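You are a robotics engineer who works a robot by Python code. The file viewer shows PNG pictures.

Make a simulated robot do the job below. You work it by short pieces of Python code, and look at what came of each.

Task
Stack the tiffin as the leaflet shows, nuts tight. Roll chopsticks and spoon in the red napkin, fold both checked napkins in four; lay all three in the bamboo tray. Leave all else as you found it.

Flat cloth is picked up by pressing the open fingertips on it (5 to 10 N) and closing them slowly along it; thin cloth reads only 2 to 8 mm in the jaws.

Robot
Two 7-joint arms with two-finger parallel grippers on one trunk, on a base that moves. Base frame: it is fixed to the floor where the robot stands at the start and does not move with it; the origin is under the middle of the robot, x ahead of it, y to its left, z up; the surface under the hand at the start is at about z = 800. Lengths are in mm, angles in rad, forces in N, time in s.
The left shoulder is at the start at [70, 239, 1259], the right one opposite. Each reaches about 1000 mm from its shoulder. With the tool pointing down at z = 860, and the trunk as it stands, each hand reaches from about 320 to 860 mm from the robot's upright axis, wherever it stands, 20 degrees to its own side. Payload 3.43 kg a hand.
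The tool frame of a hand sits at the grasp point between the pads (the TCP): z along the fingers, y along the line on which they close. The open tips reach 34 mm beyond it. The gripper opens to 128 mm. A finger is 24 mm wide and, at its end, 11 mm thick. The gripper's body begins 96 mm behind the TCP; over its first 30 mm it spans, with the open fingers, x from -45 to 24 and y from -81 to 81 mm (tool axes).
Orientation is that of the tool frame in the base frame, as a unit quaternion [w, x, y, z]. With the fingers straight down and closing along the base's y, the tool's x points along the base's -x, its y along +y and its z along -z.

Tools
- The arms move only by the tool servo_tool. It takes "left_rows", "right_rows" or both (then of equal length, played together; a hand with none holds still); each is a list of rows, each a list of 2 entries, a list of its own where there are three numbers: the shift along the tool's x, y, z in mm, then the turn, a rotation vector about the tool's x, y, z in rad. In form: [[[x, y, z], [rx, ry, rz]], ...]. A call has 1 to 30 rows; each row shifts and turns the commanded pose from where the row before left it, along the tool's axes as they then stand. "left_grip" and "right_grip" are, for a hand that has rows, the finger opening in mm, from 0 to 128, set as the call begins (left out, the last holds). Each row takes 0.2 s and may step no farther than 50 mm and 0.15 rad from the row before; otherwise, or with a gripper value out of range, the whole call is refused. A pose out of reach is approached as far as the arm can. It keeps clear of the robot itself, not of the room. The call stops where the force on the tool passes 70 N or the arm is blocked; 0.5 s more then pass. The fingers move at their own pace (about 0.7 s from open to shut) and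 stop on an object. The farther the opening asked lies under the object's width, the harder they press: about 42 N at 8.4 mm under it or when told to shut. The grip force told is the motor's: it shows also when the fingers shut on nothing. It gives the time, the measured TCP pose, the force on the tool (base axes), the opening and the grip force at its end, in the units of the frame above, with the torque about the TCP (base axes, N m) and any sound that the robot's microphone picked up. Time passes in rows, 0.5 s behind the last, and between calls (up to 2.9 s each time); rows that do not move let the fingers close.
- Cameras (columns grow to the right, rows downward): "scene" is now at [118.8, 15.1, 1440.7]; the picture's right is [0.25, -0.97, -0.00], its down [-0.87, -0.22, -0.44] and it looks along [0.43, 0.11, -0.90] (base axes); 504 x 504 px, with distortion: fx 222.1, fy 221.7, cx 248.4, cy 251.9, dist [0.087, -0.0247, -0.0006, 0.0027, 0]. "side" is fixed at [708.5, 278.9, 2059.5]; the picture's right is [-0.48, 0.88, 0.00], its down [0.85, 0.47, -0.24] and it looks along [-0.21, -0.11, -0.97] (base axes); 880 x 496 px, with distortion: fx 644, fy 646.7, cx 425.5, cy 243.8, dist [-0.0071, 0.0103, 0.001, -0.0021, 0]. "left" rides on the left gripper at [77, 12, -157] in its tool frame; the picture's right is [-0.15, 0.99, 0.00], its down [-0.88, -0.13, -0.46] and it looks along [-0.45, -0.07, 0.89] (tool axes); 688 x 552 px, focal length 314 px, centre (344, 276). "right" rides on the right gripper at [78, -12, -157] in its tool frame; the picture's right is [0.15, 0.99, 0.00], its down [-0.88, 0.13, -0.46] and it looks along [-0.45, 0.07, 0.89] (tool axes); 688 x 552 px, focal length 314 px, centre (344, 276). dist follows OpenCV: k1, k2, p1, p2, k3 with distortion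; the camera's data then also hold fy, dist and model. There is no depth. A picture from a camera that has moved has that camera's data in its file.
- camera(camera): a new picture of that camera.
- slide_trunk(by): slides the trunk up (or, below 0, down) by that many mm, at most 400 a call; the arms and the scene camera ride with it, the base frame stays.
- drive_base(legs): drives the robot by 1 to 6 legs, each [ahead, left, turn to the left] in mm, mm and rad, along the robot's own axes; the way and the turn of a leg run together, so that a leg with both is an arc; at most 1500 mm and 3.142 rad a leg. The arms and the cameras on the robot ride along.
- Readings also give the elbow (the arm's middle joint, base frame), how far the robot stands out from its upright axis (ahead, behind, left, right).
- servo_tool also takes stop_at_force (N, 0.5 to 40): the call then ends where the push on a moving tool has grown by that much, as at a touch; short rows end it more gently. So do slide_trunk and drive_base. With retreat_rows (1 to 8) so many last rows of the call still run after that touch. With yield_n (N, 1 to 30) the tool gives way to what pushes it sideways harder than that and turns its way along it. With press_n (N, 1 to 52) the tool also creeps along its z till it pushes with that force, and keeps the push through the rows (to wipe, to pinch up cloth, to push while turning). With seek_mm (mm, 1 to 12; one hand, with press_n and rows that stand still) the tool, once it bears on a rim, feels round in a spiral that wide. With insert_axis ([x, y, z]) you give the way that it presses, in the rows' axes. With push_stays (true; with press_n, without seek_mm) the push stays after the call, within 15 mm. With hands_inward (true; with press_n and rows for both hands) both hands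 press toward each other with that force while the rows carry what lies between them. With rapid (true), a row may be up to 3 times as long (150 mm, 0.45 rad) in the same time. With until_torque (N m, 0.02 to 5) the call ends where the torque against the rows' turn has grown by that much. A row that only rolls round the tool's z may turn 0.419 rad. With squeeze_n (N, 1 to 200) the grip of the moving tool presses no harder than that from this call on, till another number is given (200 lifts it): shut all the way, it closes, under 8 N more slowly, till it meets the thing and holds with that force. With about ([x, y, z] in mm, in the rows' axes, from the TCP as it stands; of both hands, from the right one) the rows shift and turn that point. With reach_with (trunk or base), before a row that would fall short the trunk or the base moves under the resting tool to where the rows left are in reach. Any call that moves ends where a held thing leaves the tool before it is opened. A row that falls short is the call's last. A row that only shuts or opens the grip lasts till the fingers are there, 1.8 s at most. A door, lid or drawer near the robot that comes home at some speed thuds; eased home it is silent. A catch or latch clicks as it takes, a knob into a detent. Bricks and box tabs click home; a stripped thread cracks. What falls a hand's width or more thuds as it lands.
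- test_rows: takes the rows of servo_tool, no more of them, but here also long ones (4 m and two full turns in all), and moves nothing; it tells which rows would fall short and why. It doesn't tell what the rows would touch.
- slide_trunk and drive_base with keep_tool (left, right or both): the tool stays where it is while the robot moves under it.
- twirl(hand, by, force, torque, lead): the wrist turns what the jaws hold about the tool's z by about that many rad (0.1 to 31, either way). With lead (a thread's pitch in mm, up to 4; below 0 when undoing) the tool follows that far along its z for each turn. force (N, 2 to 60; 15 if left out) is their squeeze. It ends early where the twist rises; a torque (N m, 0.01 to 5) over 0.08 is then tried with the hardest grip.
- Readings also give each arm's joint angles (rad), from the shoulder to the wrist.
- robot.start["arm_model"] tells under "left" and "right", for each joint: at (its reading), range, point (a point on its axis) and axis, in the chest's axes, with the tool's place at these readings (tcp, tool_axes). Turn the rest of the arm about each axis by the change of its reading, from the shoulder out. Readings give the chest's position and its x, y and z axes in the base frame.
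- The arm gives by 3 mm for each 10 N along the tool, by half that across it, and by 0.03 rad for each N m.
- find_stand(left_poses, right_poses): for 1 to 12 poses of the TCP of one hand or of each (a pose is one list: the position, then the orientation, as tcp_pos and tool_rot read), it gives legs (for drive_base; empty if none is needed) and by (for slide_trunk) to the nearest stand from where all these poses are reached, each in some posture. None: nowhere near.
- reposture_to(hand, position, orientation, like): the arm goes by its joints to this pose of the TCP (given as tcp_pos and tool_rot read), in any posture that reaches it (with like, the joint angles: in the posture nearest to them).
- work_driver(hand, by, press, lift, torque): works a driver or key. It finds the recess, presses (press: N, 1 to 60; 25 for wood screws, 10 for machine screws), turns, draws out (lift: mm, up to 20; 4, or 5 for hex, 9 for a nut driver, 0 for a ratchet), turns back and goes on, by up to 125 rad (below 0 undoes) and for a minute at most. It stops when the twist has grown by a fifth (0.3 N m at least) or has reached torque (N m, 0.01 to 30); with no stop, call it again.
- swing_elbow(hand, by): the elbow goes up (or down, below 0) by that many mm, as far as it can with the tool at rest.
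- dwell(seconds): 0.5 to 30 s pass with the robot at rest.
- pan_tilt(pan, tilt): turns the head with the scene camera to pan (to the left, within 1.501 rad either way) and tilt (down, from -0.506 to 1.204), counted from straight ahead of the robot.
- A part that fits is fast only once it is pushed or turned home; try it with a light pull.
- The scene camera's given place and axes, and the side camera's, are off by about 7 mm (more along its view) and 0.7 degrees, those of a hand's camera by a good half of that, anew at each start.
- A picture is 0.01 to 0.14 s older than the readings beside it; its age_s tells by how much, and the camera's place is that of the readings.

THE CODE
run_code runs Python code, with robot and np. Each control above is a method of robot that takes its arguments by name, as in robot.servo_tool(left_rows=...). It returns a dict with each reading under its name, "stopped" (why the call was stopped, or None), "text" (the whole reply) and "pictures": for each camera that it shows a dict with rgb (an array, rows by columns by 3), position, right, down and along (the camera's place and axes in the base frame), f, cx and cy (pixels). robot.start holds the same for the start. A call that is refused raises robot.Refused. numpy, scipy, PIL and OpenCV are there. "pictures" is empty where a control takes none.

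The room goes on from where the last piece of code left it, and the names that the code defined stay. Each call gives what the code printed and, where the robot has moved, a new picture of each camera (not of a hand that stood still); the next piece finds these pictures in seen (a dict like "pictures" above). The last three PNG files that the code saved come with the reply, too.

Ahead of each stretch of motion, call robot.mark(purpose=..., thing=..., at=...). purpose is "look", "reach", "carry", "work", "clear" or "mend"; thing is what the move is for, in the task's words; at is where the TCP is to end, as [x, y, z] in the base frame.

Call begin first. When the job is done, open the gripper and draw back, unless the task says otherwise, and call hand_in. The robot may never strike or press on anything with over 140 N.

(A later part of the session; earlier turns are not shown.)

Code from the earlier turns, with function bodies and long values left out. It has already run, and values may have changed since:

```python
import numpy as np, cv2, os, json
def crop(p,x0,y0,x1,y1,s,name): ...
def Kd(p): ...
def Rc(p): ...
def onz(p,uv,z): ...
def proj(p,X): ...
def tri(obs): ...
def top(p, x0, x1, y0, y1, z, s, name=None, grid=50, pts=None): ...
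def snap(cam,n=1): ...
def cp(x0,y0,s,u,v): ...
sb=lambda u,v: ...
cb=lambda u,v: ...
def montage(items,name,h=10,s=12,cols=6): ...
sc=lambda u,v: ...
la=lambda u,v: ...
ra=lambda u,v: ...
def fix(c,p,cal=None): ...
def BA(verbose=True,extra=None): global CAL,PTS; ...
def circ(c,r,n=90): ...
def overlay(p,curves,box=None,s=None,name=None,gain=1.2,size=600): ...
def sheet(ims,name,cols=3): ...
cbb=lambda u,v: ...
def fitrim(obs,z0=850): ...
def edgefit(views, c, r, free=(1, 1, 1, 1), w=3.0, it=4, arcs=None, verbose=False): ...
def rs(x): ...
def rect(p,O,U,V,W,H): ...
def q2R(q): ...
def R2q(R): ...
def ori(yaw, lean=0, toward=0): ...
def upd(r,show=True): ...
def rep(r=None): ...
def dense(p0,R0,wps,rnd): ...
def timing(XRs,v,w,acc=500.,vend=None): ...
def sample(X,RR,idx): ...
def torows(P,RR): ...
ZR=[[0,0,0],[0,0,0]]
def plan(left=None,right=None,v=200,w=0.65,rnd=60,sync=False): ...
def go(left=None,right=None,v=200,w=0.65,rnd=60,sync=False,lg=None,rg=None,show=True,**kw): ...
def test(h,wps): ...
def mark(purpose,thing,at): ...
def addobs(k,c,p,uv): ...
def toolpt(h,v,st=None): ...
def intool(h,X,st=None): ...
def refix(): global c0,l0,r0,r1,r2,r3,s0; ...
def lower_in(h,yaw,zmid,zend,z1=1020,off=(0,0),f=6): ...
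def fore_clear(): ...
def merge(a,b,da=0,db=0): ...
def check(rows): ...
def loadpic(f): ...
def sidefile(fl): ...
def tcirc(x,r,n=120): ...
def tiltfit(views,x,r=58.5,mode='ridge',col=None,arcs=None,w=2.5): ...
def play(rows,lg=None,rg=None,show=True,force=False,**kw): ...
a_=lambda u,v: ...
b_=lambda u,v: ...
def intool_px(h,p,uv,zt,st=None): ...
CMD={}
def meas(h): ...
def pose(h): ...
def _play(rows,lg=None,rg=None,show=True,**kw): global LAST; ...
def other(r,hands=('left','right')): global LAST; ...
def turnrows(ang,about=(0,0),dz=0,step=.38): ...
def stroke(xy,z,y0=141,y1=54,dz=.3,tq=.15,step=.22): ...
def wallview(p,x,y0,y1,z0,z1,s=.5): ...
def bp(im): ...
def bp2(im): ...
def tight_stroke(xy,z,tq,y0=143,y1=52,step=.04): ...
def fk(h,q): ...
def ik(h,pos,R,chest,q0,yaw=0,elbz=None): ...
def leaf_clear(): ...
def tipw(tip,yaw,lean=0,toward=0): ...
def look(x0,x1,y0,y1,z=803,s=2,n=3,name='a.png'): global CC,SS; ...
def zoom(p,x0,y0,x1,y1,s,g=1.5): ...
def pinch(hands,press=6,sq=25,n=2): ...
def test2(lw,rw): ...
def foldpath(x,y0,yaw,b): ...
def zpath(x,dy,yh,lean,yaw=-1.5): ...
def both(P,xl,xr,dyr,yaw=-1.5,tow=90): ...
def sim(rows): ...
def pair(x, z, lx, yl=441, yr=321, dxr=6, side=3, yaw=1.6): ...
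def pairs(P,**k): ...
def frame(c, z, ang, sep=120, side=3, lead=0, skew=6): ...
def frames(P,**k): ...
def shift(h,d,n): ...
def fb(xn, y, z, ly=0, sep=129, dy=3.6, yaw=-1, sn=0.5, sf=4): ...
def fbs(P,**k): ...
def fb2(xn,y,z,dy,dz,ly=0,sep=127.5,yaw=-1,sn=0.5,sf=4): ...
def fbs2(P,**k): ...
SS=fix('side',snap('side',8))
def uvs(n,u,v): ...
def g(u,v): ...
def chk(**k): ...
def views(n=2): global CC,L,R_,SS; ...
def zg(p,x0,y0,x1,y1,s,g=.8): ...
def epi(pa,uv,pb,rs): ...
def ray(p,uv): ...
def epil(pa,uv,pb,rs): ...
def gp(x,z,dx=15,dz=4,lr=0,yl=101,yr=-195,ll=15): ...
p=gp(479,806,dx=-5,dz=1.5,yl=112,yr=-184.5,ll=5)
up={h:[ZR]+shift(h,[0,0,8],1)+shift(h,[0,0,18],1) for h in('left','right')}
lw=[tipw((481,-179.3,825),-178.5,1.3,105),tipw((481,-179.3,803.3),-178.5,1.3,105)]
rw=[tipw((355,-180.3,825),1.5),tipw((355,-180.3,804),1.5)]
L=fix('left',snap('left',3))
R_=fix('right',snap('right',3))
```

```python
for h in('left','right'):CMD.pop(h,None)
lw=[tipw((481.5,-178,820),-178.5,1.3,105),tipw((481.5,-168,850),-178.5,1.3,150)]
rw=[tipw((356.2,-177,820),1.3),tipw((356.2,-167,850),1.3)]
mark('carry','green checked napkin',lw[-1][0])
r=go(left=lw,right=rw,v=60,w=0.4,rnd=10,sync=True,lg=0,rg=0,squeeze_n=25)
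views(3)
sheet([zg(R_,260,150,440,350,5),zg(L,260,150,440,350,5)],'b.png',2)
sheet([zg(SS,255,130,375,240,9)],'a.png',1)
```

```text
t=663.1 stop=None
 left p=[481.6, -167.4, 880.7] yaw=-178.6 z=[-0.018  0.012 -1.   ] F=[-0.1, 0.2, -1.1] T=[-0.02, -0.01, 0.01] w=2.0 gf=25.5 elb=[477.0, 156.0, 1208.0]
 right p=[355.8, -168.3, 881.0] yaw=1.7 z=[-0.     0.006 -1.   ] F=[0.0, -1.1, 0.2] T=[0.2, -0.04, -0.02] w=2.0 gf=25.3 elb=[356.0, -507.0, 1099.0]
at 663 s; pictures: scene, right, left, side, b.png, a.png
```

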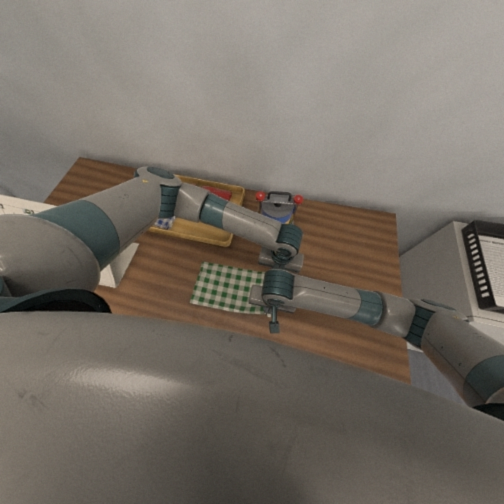

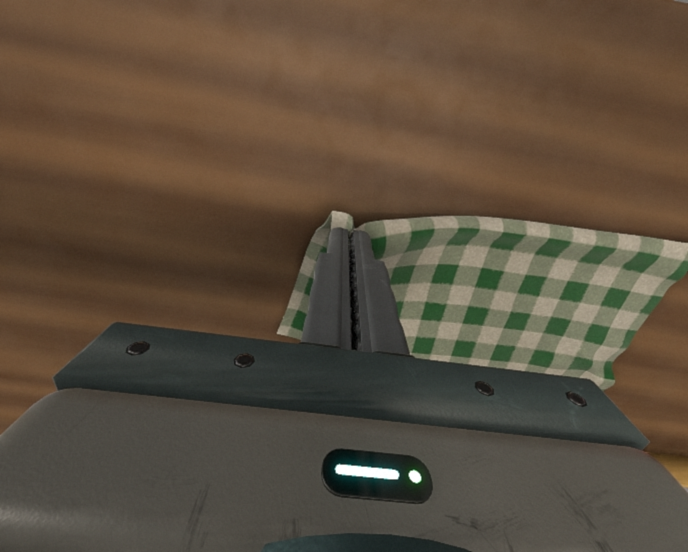

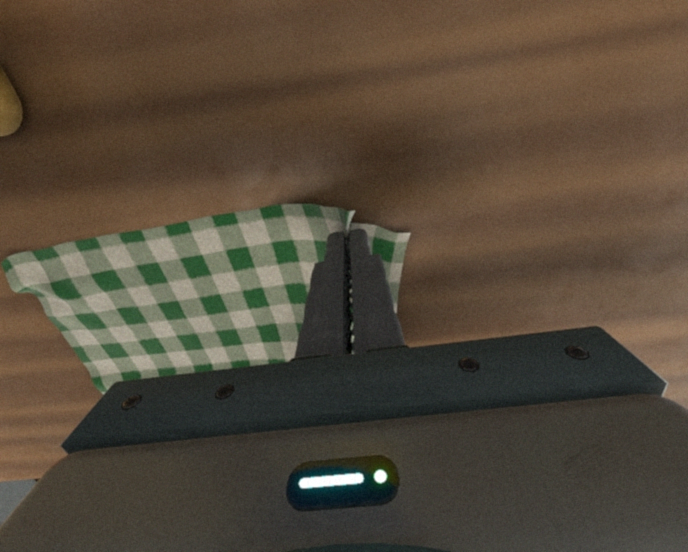

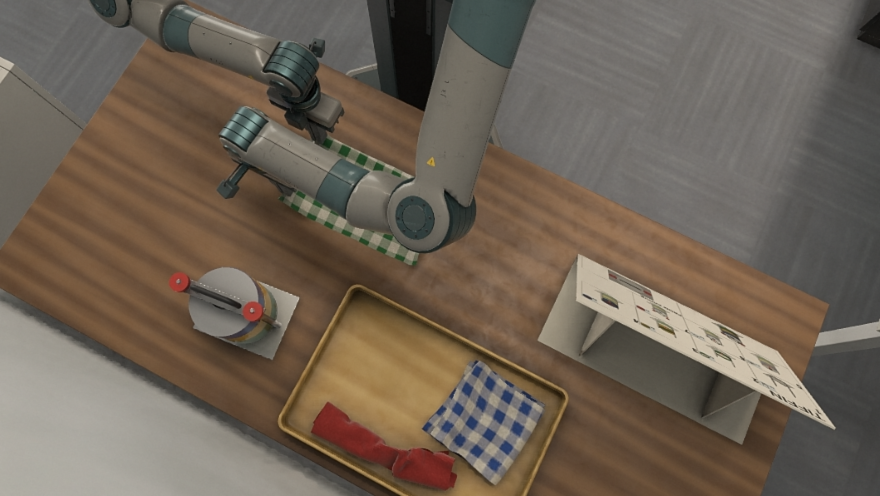

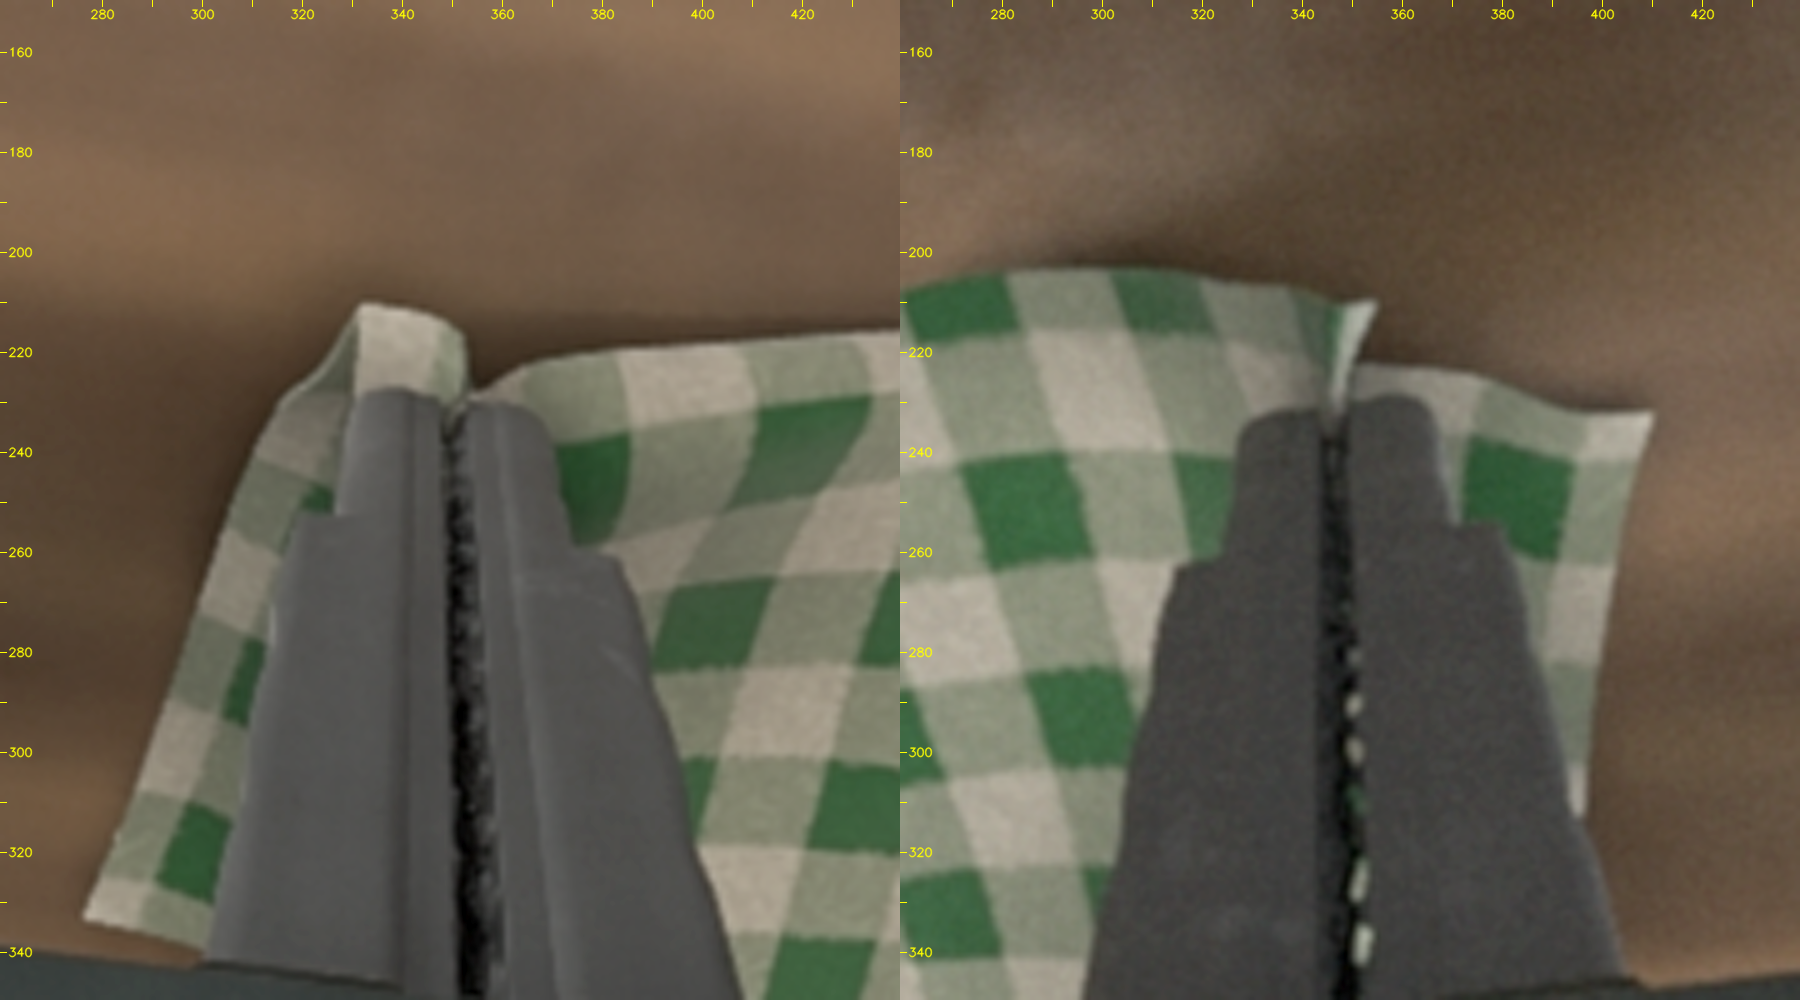

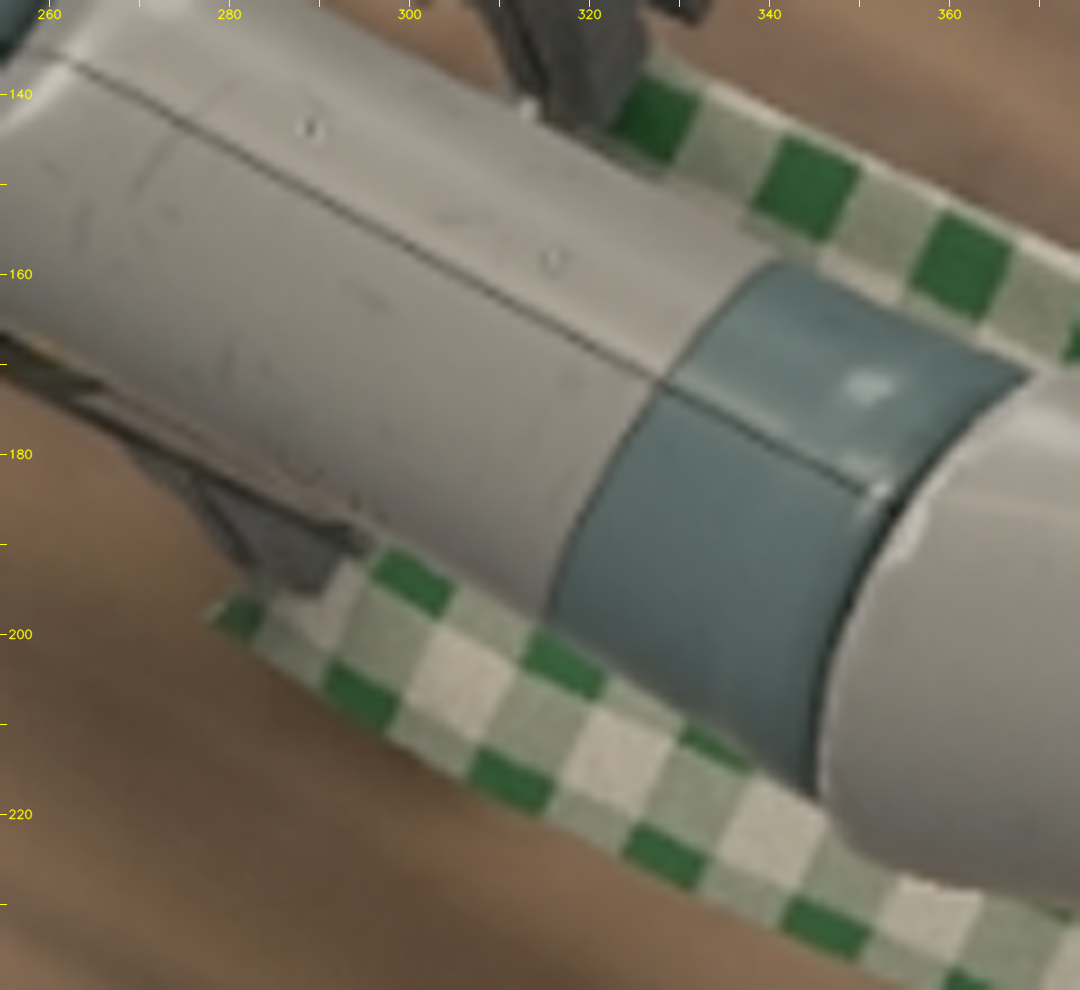

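```python
print(onz(L,(410.5,231.8),801),onz(R_,(276,333),801), tri([(L,(410.5,231.8)),(R_,(276,333))]))
sheet([top(R_,320,520,-250,-50,801.5,4.5,grid=20),top(L,320,520,-250,-50,801.5,4.5,grid=20)],'b.png',2)
sheet([top(R_,300,520,-60,160,802.5,4,grid=20),top(L,300,520,-60,160,802.5,4,grid=20)],'a.png',2)
```

```text
[ 470.98400356 -217.15619878  801.        ] [ 473.53275791 -214.80527807  801.        ] (array([ 471.89155414, -215.65104774,  803.25414446]), [1.1, 1.1])
at 663 s; pictures: b.png, a.png
```

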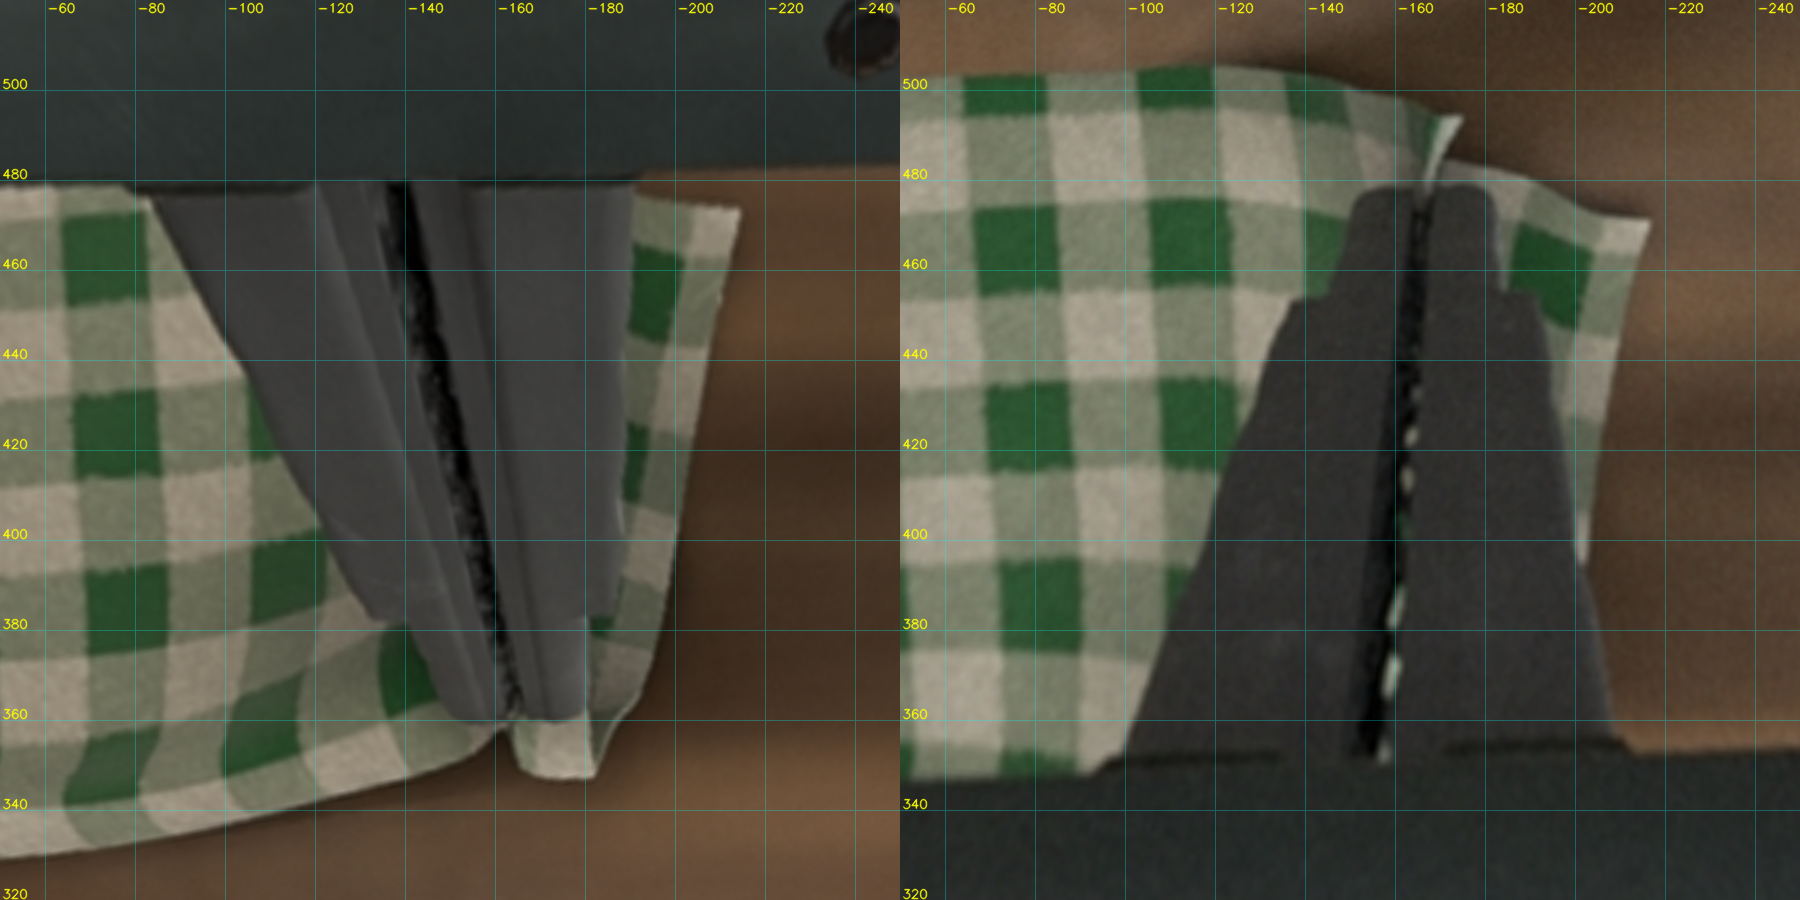

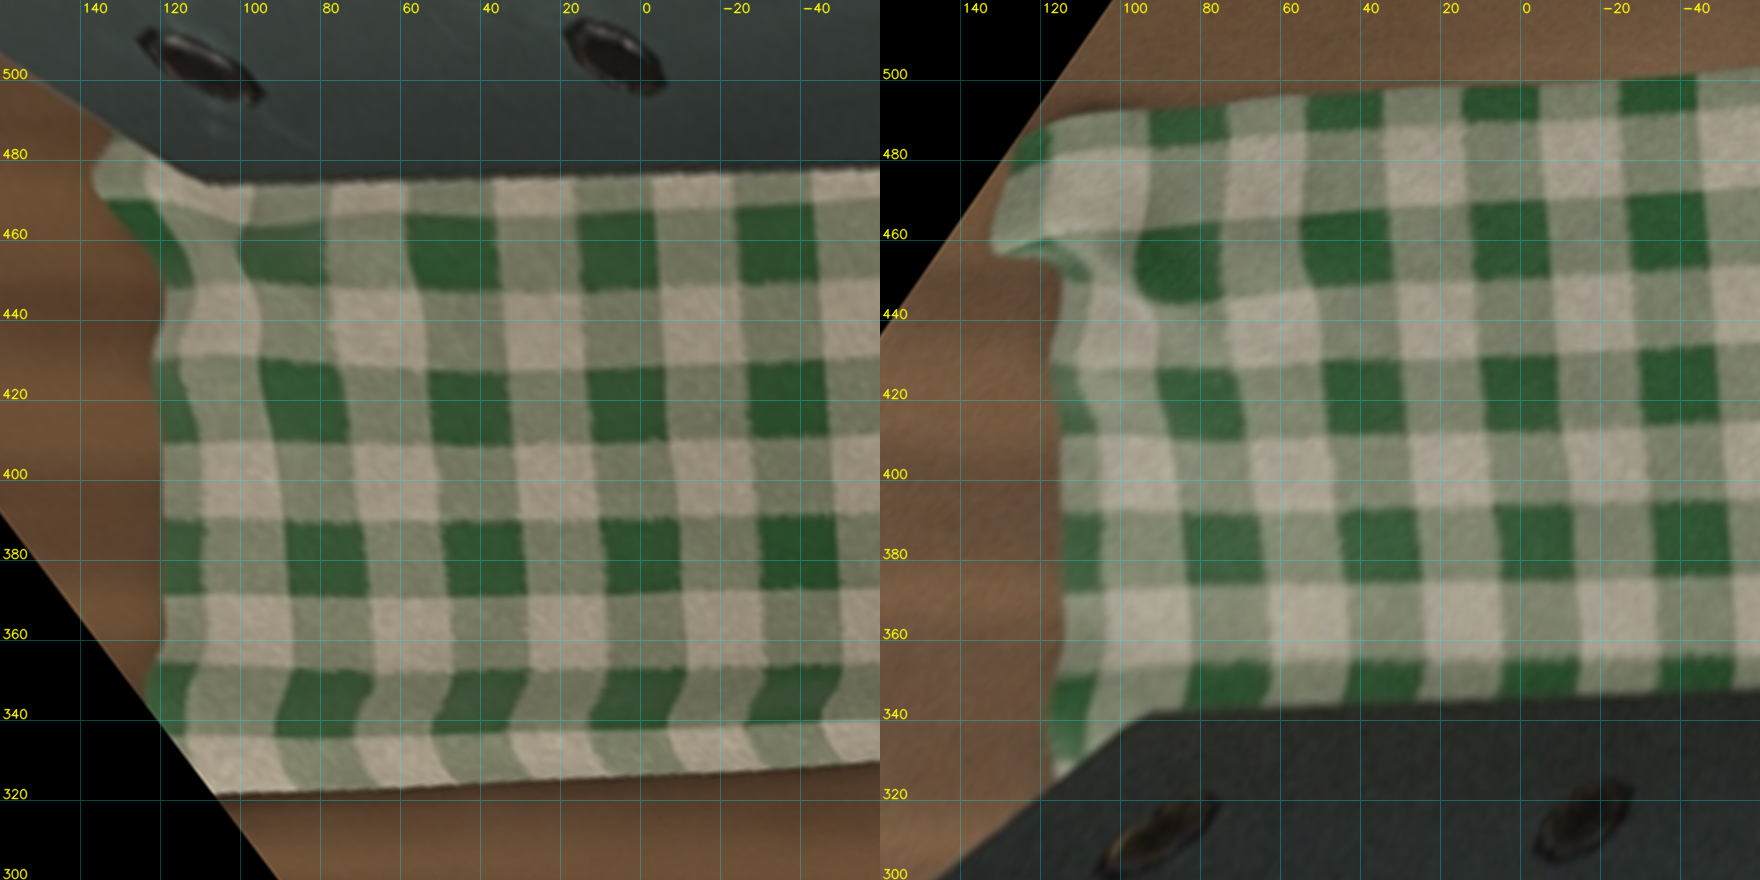

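```python
lw=[tipw((462,-172,833),-178.5,1.5,100),tipw((449,-177,808),-179,1.8,95)]
rw=[tipw((338,-173,830),1.3),tipw((327,-179,805),1.3)]
mark('mend','green checked napkin',lw[-1][0])
r=go(left=lw,right=rw,v=50,w=0.4,rnd=12,sync=True)
L=fix('left',snap('left',4));R_=fix('right',snap('right',4))
sheet([top(R_,300,500,-250,-90,801.5,5,grid=10),top(L,300,500,-250,-90,801.5,5,grid=10)],'b.png',2)
```

```text
t=665.0 stop=None
 left p=[448.8, -177.7, 839.5] yaw=-178.9 z=[-0.002  0.03  -1.   ] F=[-0.5, 0.5, -0.3] T=[-0.11, -0.08, 0.02] w=2.0 gf=25.9 elb=[460.0, 137.0, 1180.0]
 right p=[326.8, -180.0, 836.8] yaw=1.7 z=[-0.     0.006 -1.   ] F=[0.4, 0.3, 1.1] T=[-0.03, 0.02, 0.0] w=2.0 gf=25.6 elb=[329.0, -519.0, 1088.0]
at 665 s; pictures: scene, right, left, side, b.png
```

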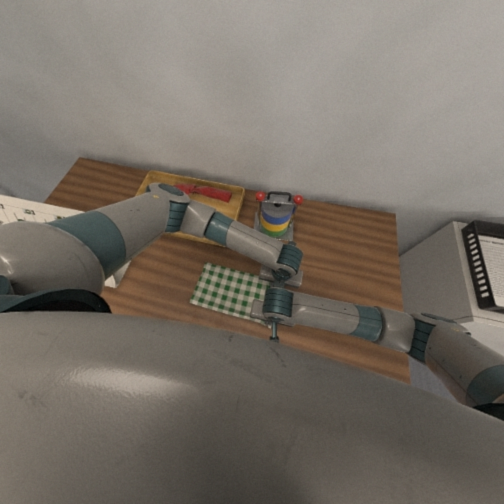

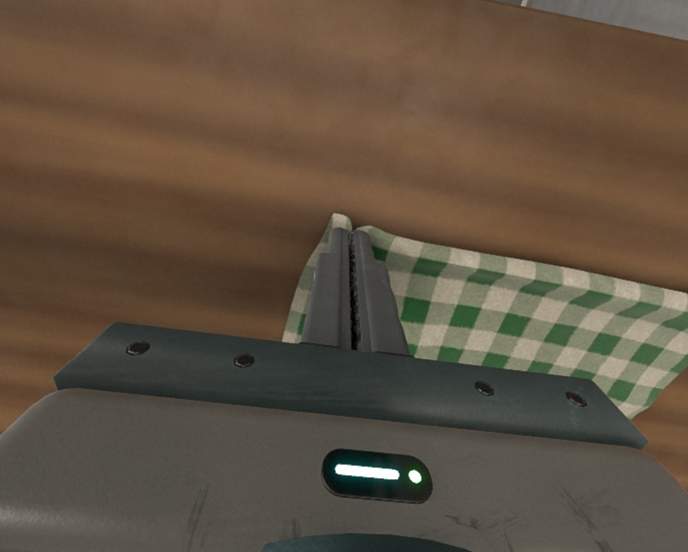

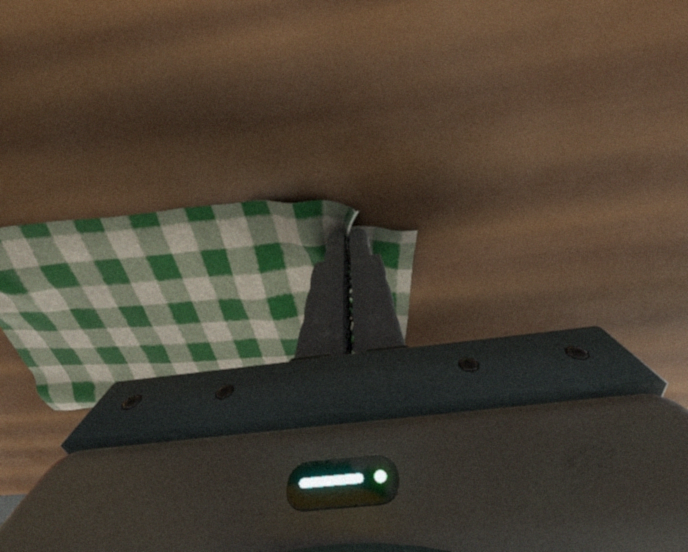

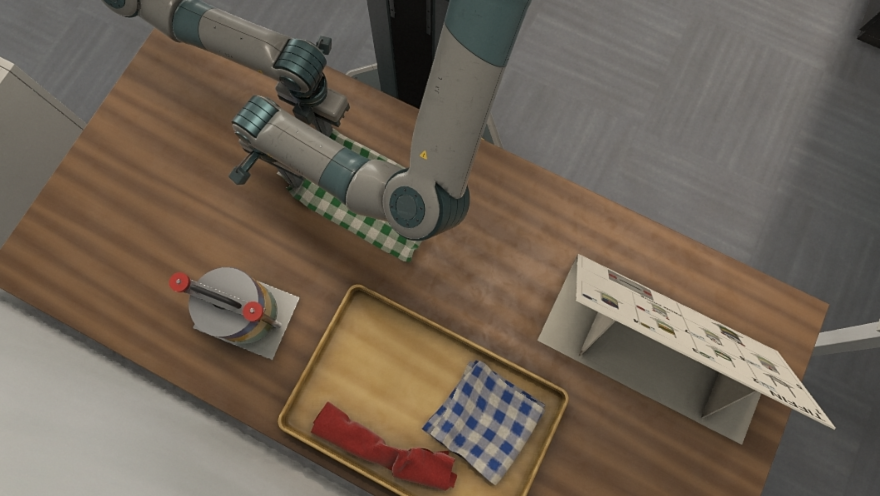

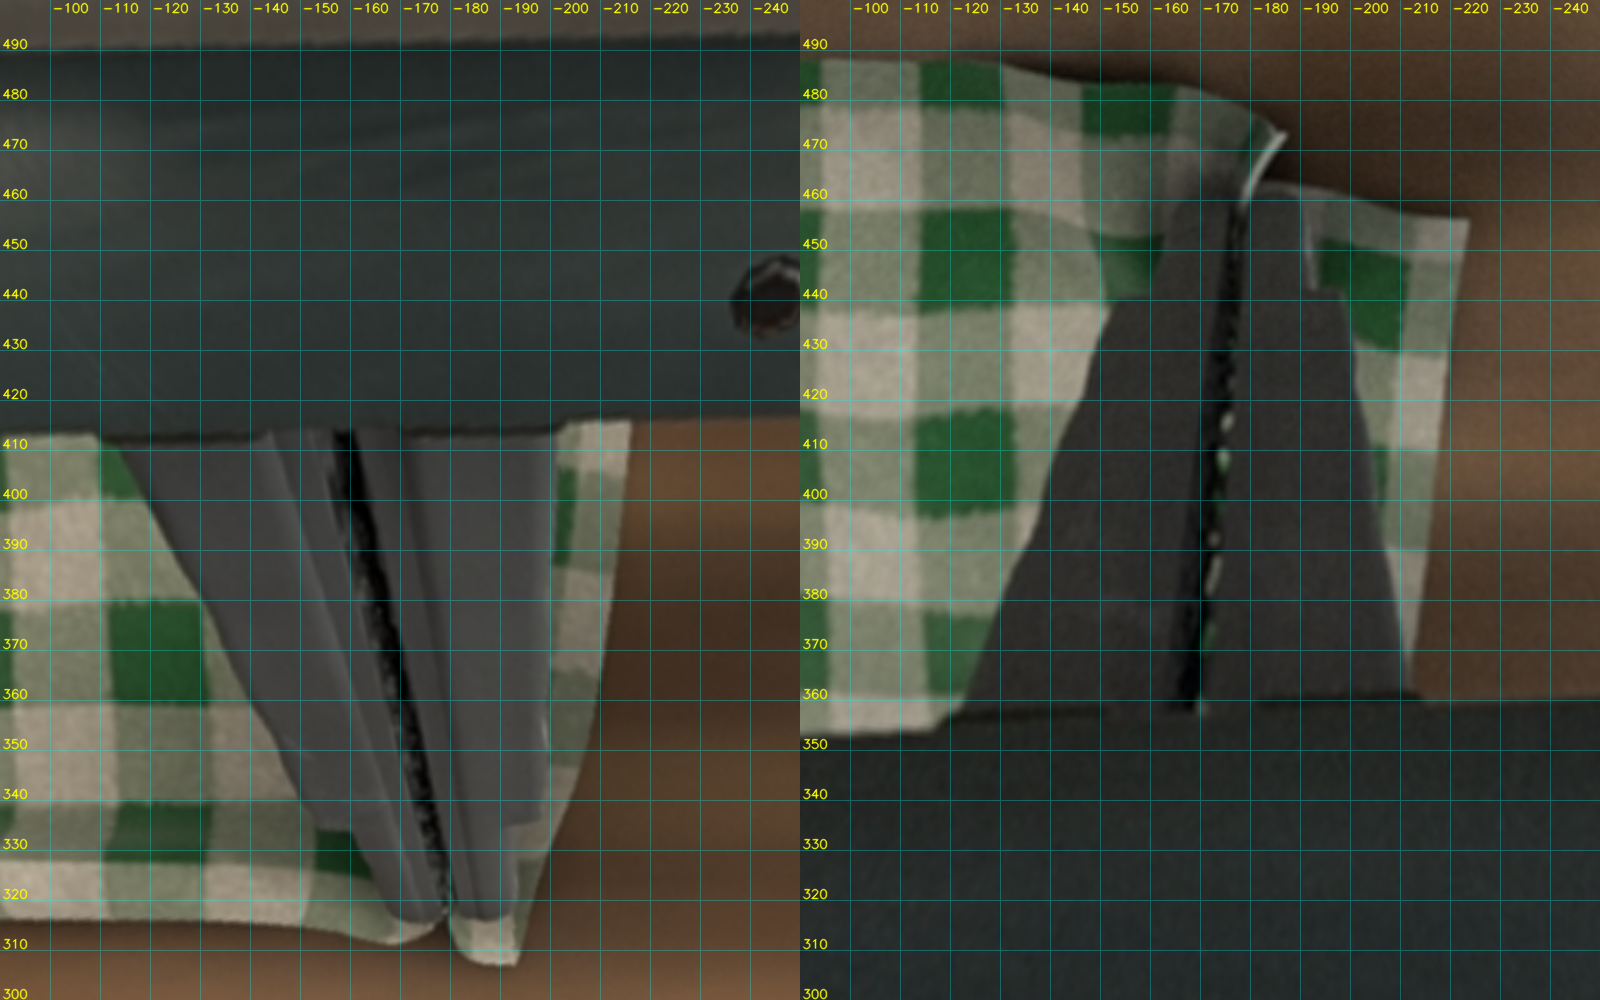

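```python
lw=[tipw((444,-177,805),-179,1.6,90)]
mark('mend','green checked napkin',tipw((444,-189,803),-179,1.6,90)[0])
r=go(left=lw,v=30,show=False)
r=play({'left':shift('left',[0,-12,-0.5],2)+[ZR]},lg=42)
T0=np.array(r['left_torque']) if 'left_torque' in r else None
L=fix('left',snap('left',4))
print([k for k in r if 'left' in k])
sheet([top(L,400,500,-240,-140,801.5,8,grid=10),zg(L,280,170,440,330,5)],'b.png',2)
```

```text
t=666.7 stop=None
 left p=[443.5, -190.0, 837.9] yaw=-178.9 z=[-0.004  0.032 -0.999] F=[0.0, 1.2, -0.6] T=[-0.21, -0.02, 0.02] w=42.0 gf=0.1 elb=[458.0, 126.0, 1176.0]
['left_tcp_pos', 'left_tool_rot', 'left_ft_force', 'left_ft_torque', 'left_grip_width', 'left_grasp_force', 'left_joint angles', 'left_elbow', "left joints allow a turn about the tool's z of", 'trunk travel left (down, up)']
at 667 s; pictures: scene, left, side, b.png
```

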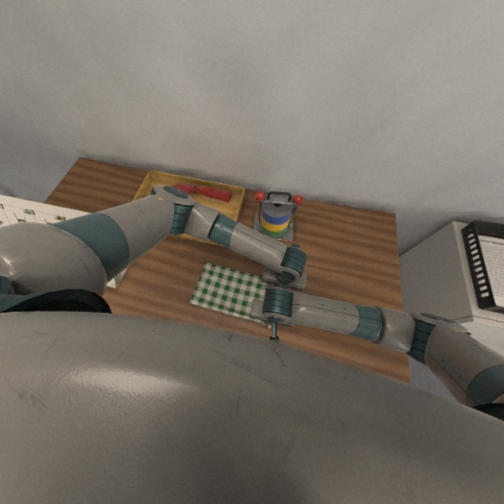

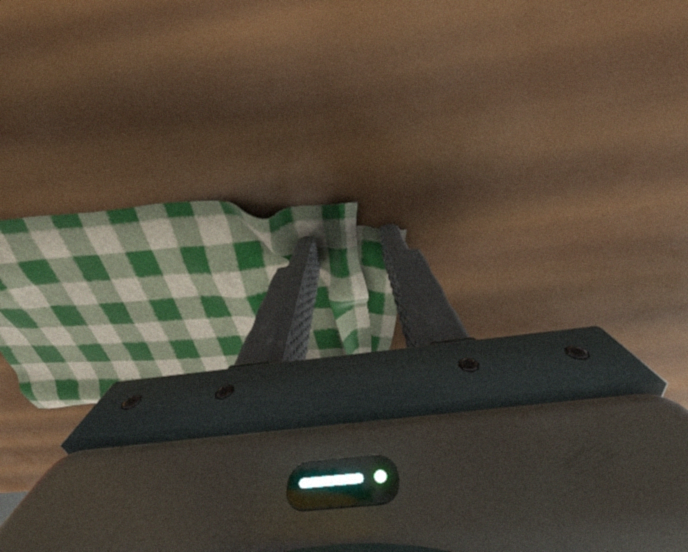

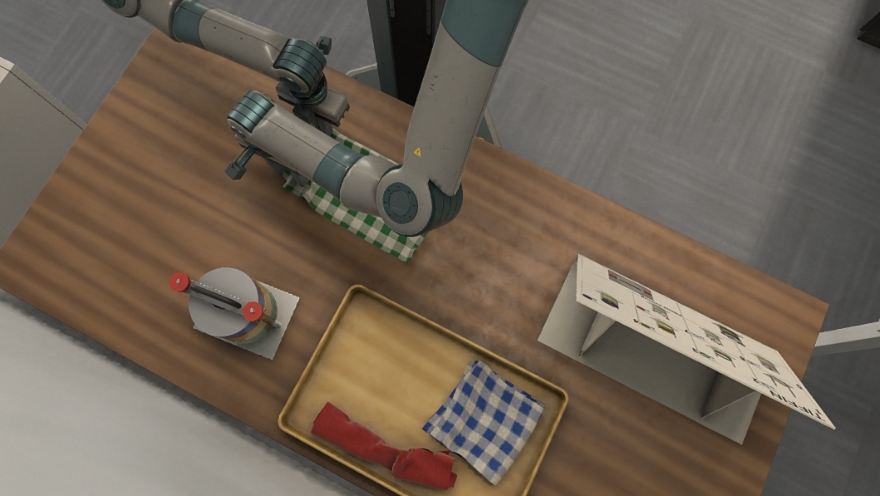

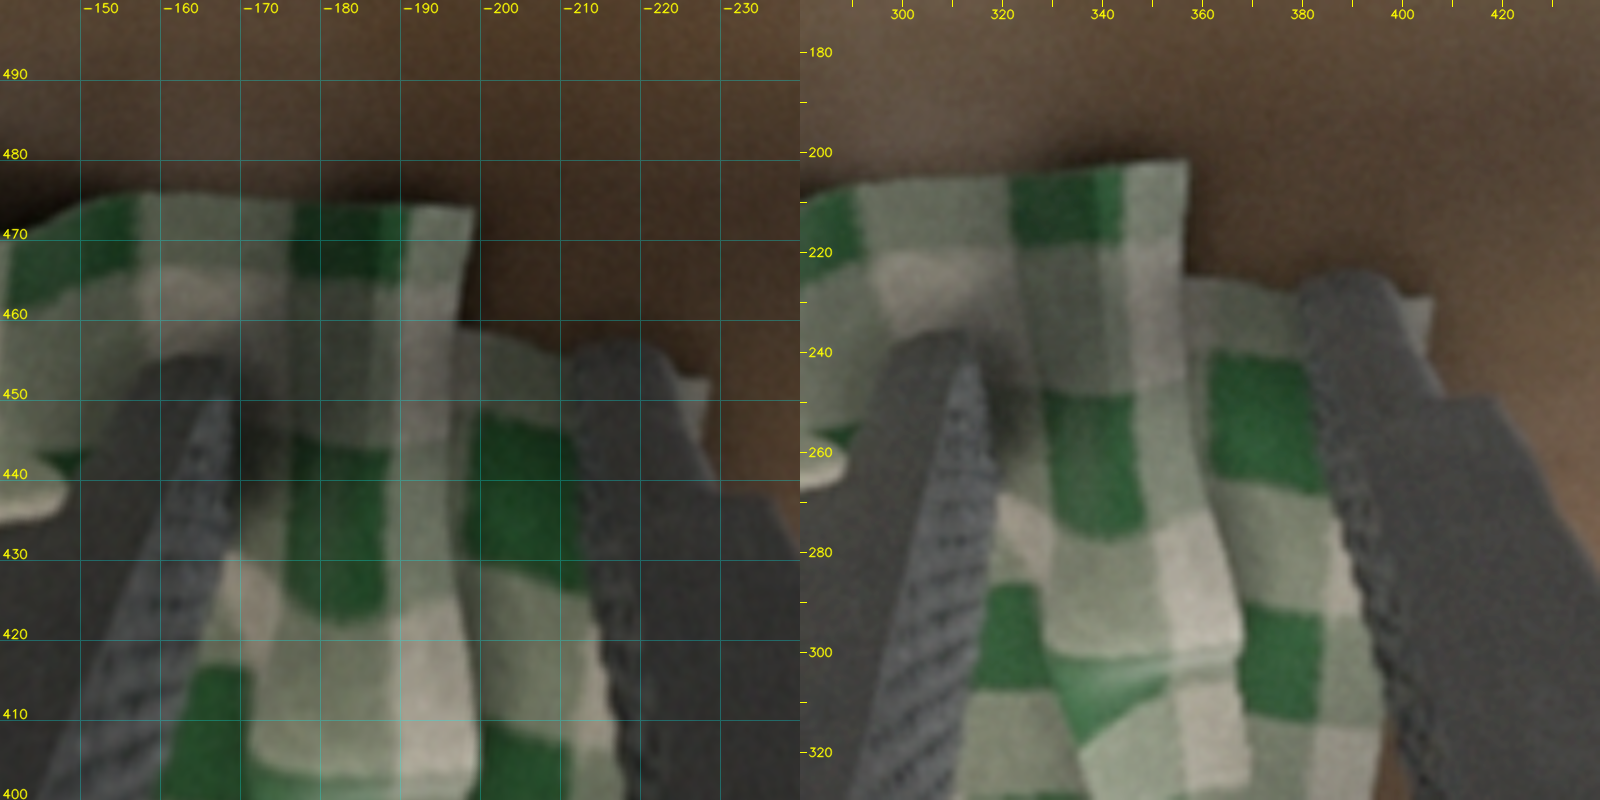

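```python
mark('mend','green checked napkin',pose('left')[0]+[0,-8.5,-0.7])
r=play({'left':shift('left',[0,-8.5,-0.7],3)},lg=36)
L=fix('left',snap('left',4))
print(toolpt('left',(0,18,34)).round(1),toolpt('left',(0,-18,34)).round(1))
sheet([top(L,390,500,-240,-120,801.5,8,grid=10),zg(L,260,170,440,350,5)],'b.png',2)
```

```text
t=667.7 stop=None
 left p=[444.0, -198.1, 837.3] yaw=-178.9 z=[-0.004  0.032 -0.999] F=[-0.3, 0.4, -0.4] T=[-0.07, -0.05, 0.0] w=36.0 gf=0.1 elb=[458.0, 117.0, 1175.0]
[ 444.2 -215.   802.7] [ 443.5 -179.   803.9]
at 668 s; pictures: scene, left, side, b.png
```

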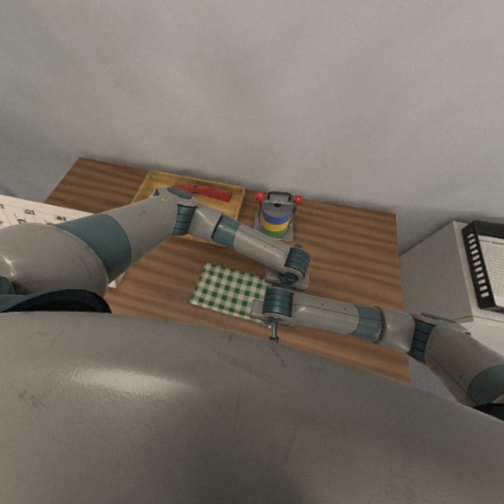

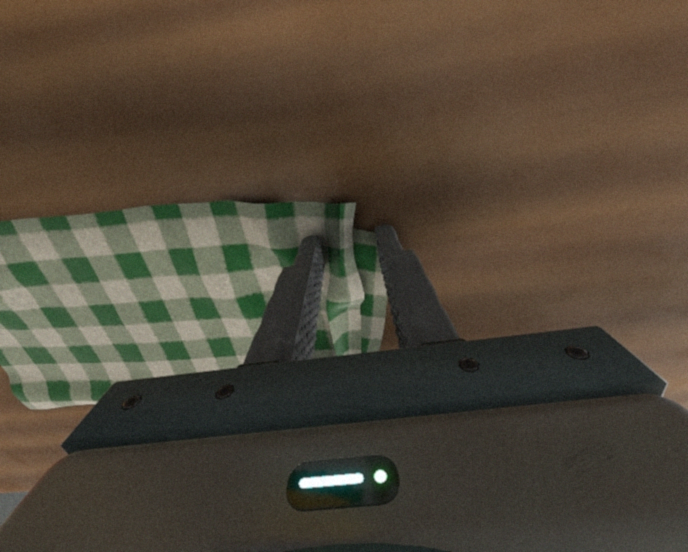

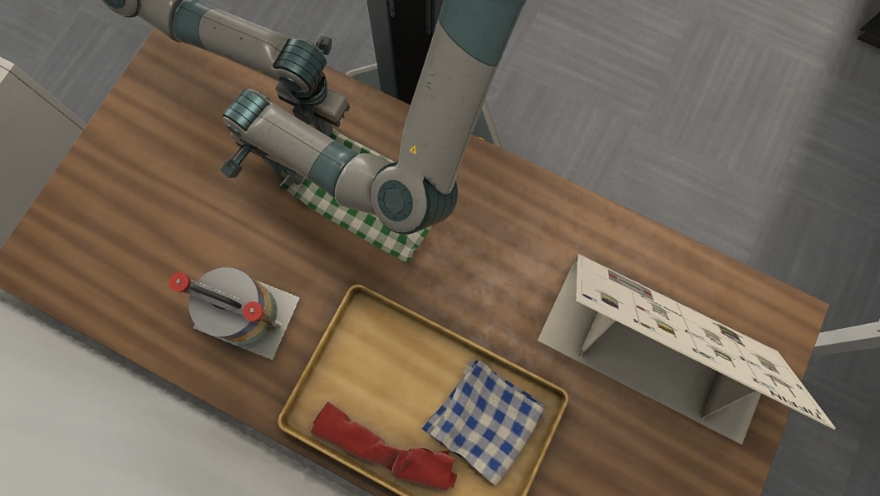

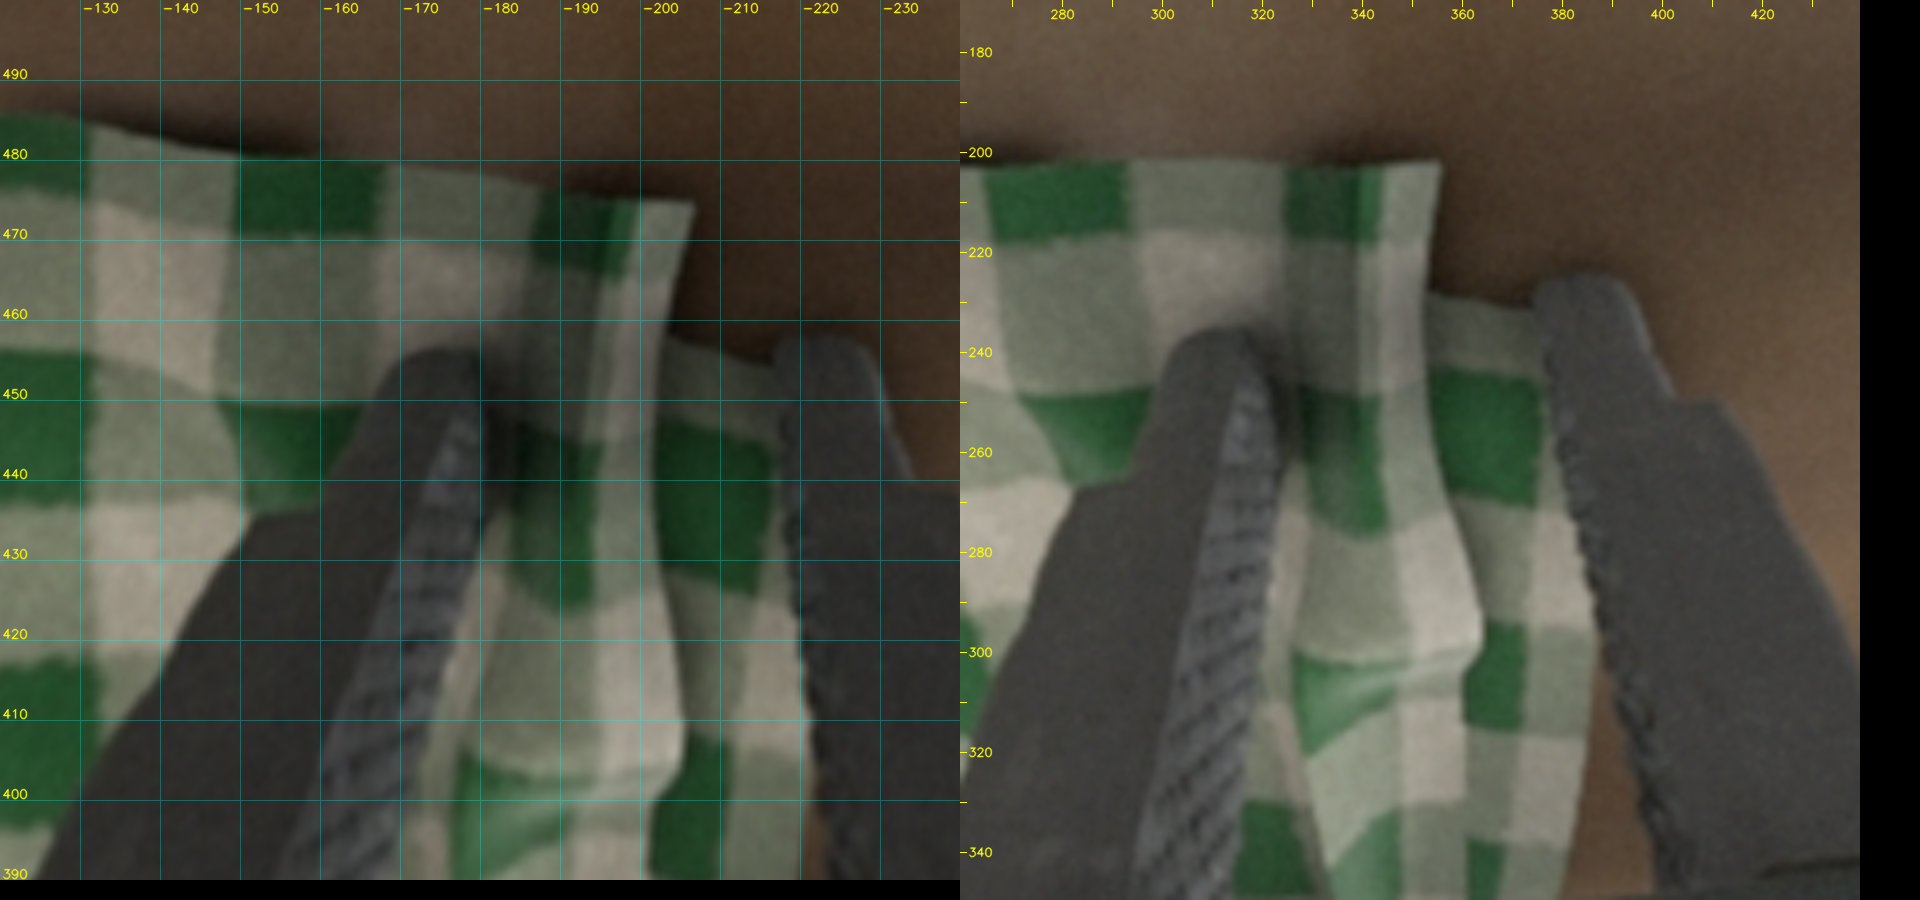

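```python
T0=np.array(r['left_ft_torque']);F0=np.array(r['left_ft_force'])
mark('work','green checked napkin',pose('left')[0]+[0,0,-2])
r=play({'left':[ZR]*3},press_n=9,force=True)
T1=np.array(r['left_ft_torque']);F1=np.array(r['left_ft_force'])
dT=T1-T0;dF=F1-F0
print(dF,dT,'centre of pressure y from tip centre',(dT[0]*1000-34*dF[1])/dF[2]-1.1)
```

```text
t=668.7 stop=None
 left p=[444.0, -198.7, 835.8] yaw=-178.9 z=[-0.002  0.022 -1.   ] F=[-0.7, 2.1, 12.4] T=[-0.26, -0.05, 0.0] w=35.8 gf=0.0 elb=[457.0, 118.0, 1174.0]
[-0.4  1.7 12.8] [-0.19  0.    0.  ] centre of pressure y from tip centre -20.459375
at 669 s; pictures: scene, side
```

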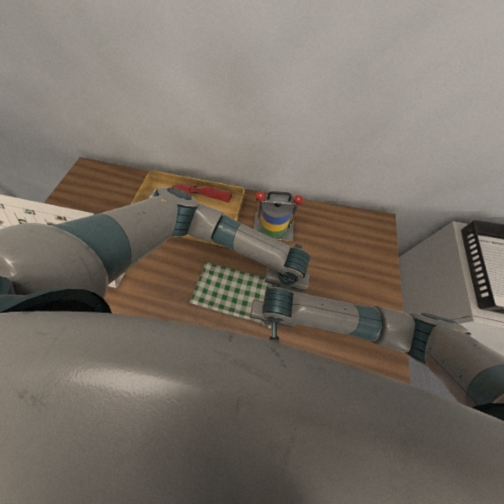

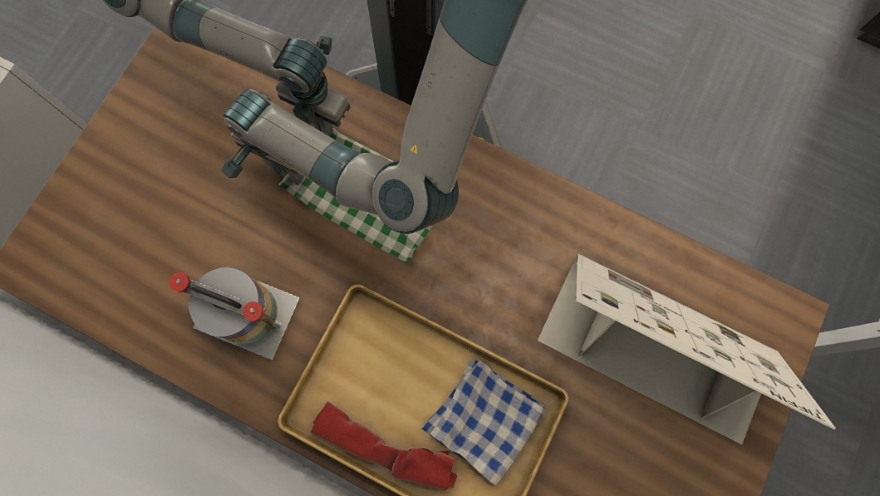

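```python
r=play({'left':[[[0,0,0],[-0.004,0,0]],ZR]},press_n=9,force=True)
T1=np.array(r['left_ft_torque']);F1=np.array(r['left_ft_force']);dT=T1-T0;dF=F1-F0
print('cop',(dT[0]*1000-34*dF[1])/dF[2]-1.1)
r=play({'left':[ZR]*2},lg=0,press_n=9,squeeze_n=7,force=True)
L=fix('left',snap('left',4));R_=fix('right',snap('right',4))
sheet([zg(R_,260,170,440,350,5),zg(L,260,170,440,350,5)],'b.png',2)
```

```text
t=669.4 stop=None
 left p=[444.1, -198.5, 835.6] yaw=-178.9 z=[-0.004  0.018 -1.   ] F=[-1.2, 2.1, 9.9] T=[-0.25, -0.07, 0.0] w=36.0 gf=0.0 elb=[457.0, 120.0, 1174.0]
cop -24.1873786407767
t=672.0 stop=None
 left p=[444.1, -199.1, 835.6] yaw=-179.0 z=[-0.    0.02 -1.  ] F=[-0.8, 0.2, 9.2] T=[-0.06, -0.12, 0.0] w=2.2 gf=19.5 elb=[457.0, 119.0, 1174.0]
at 672 s; pictures: scene, left, side, b.png
```

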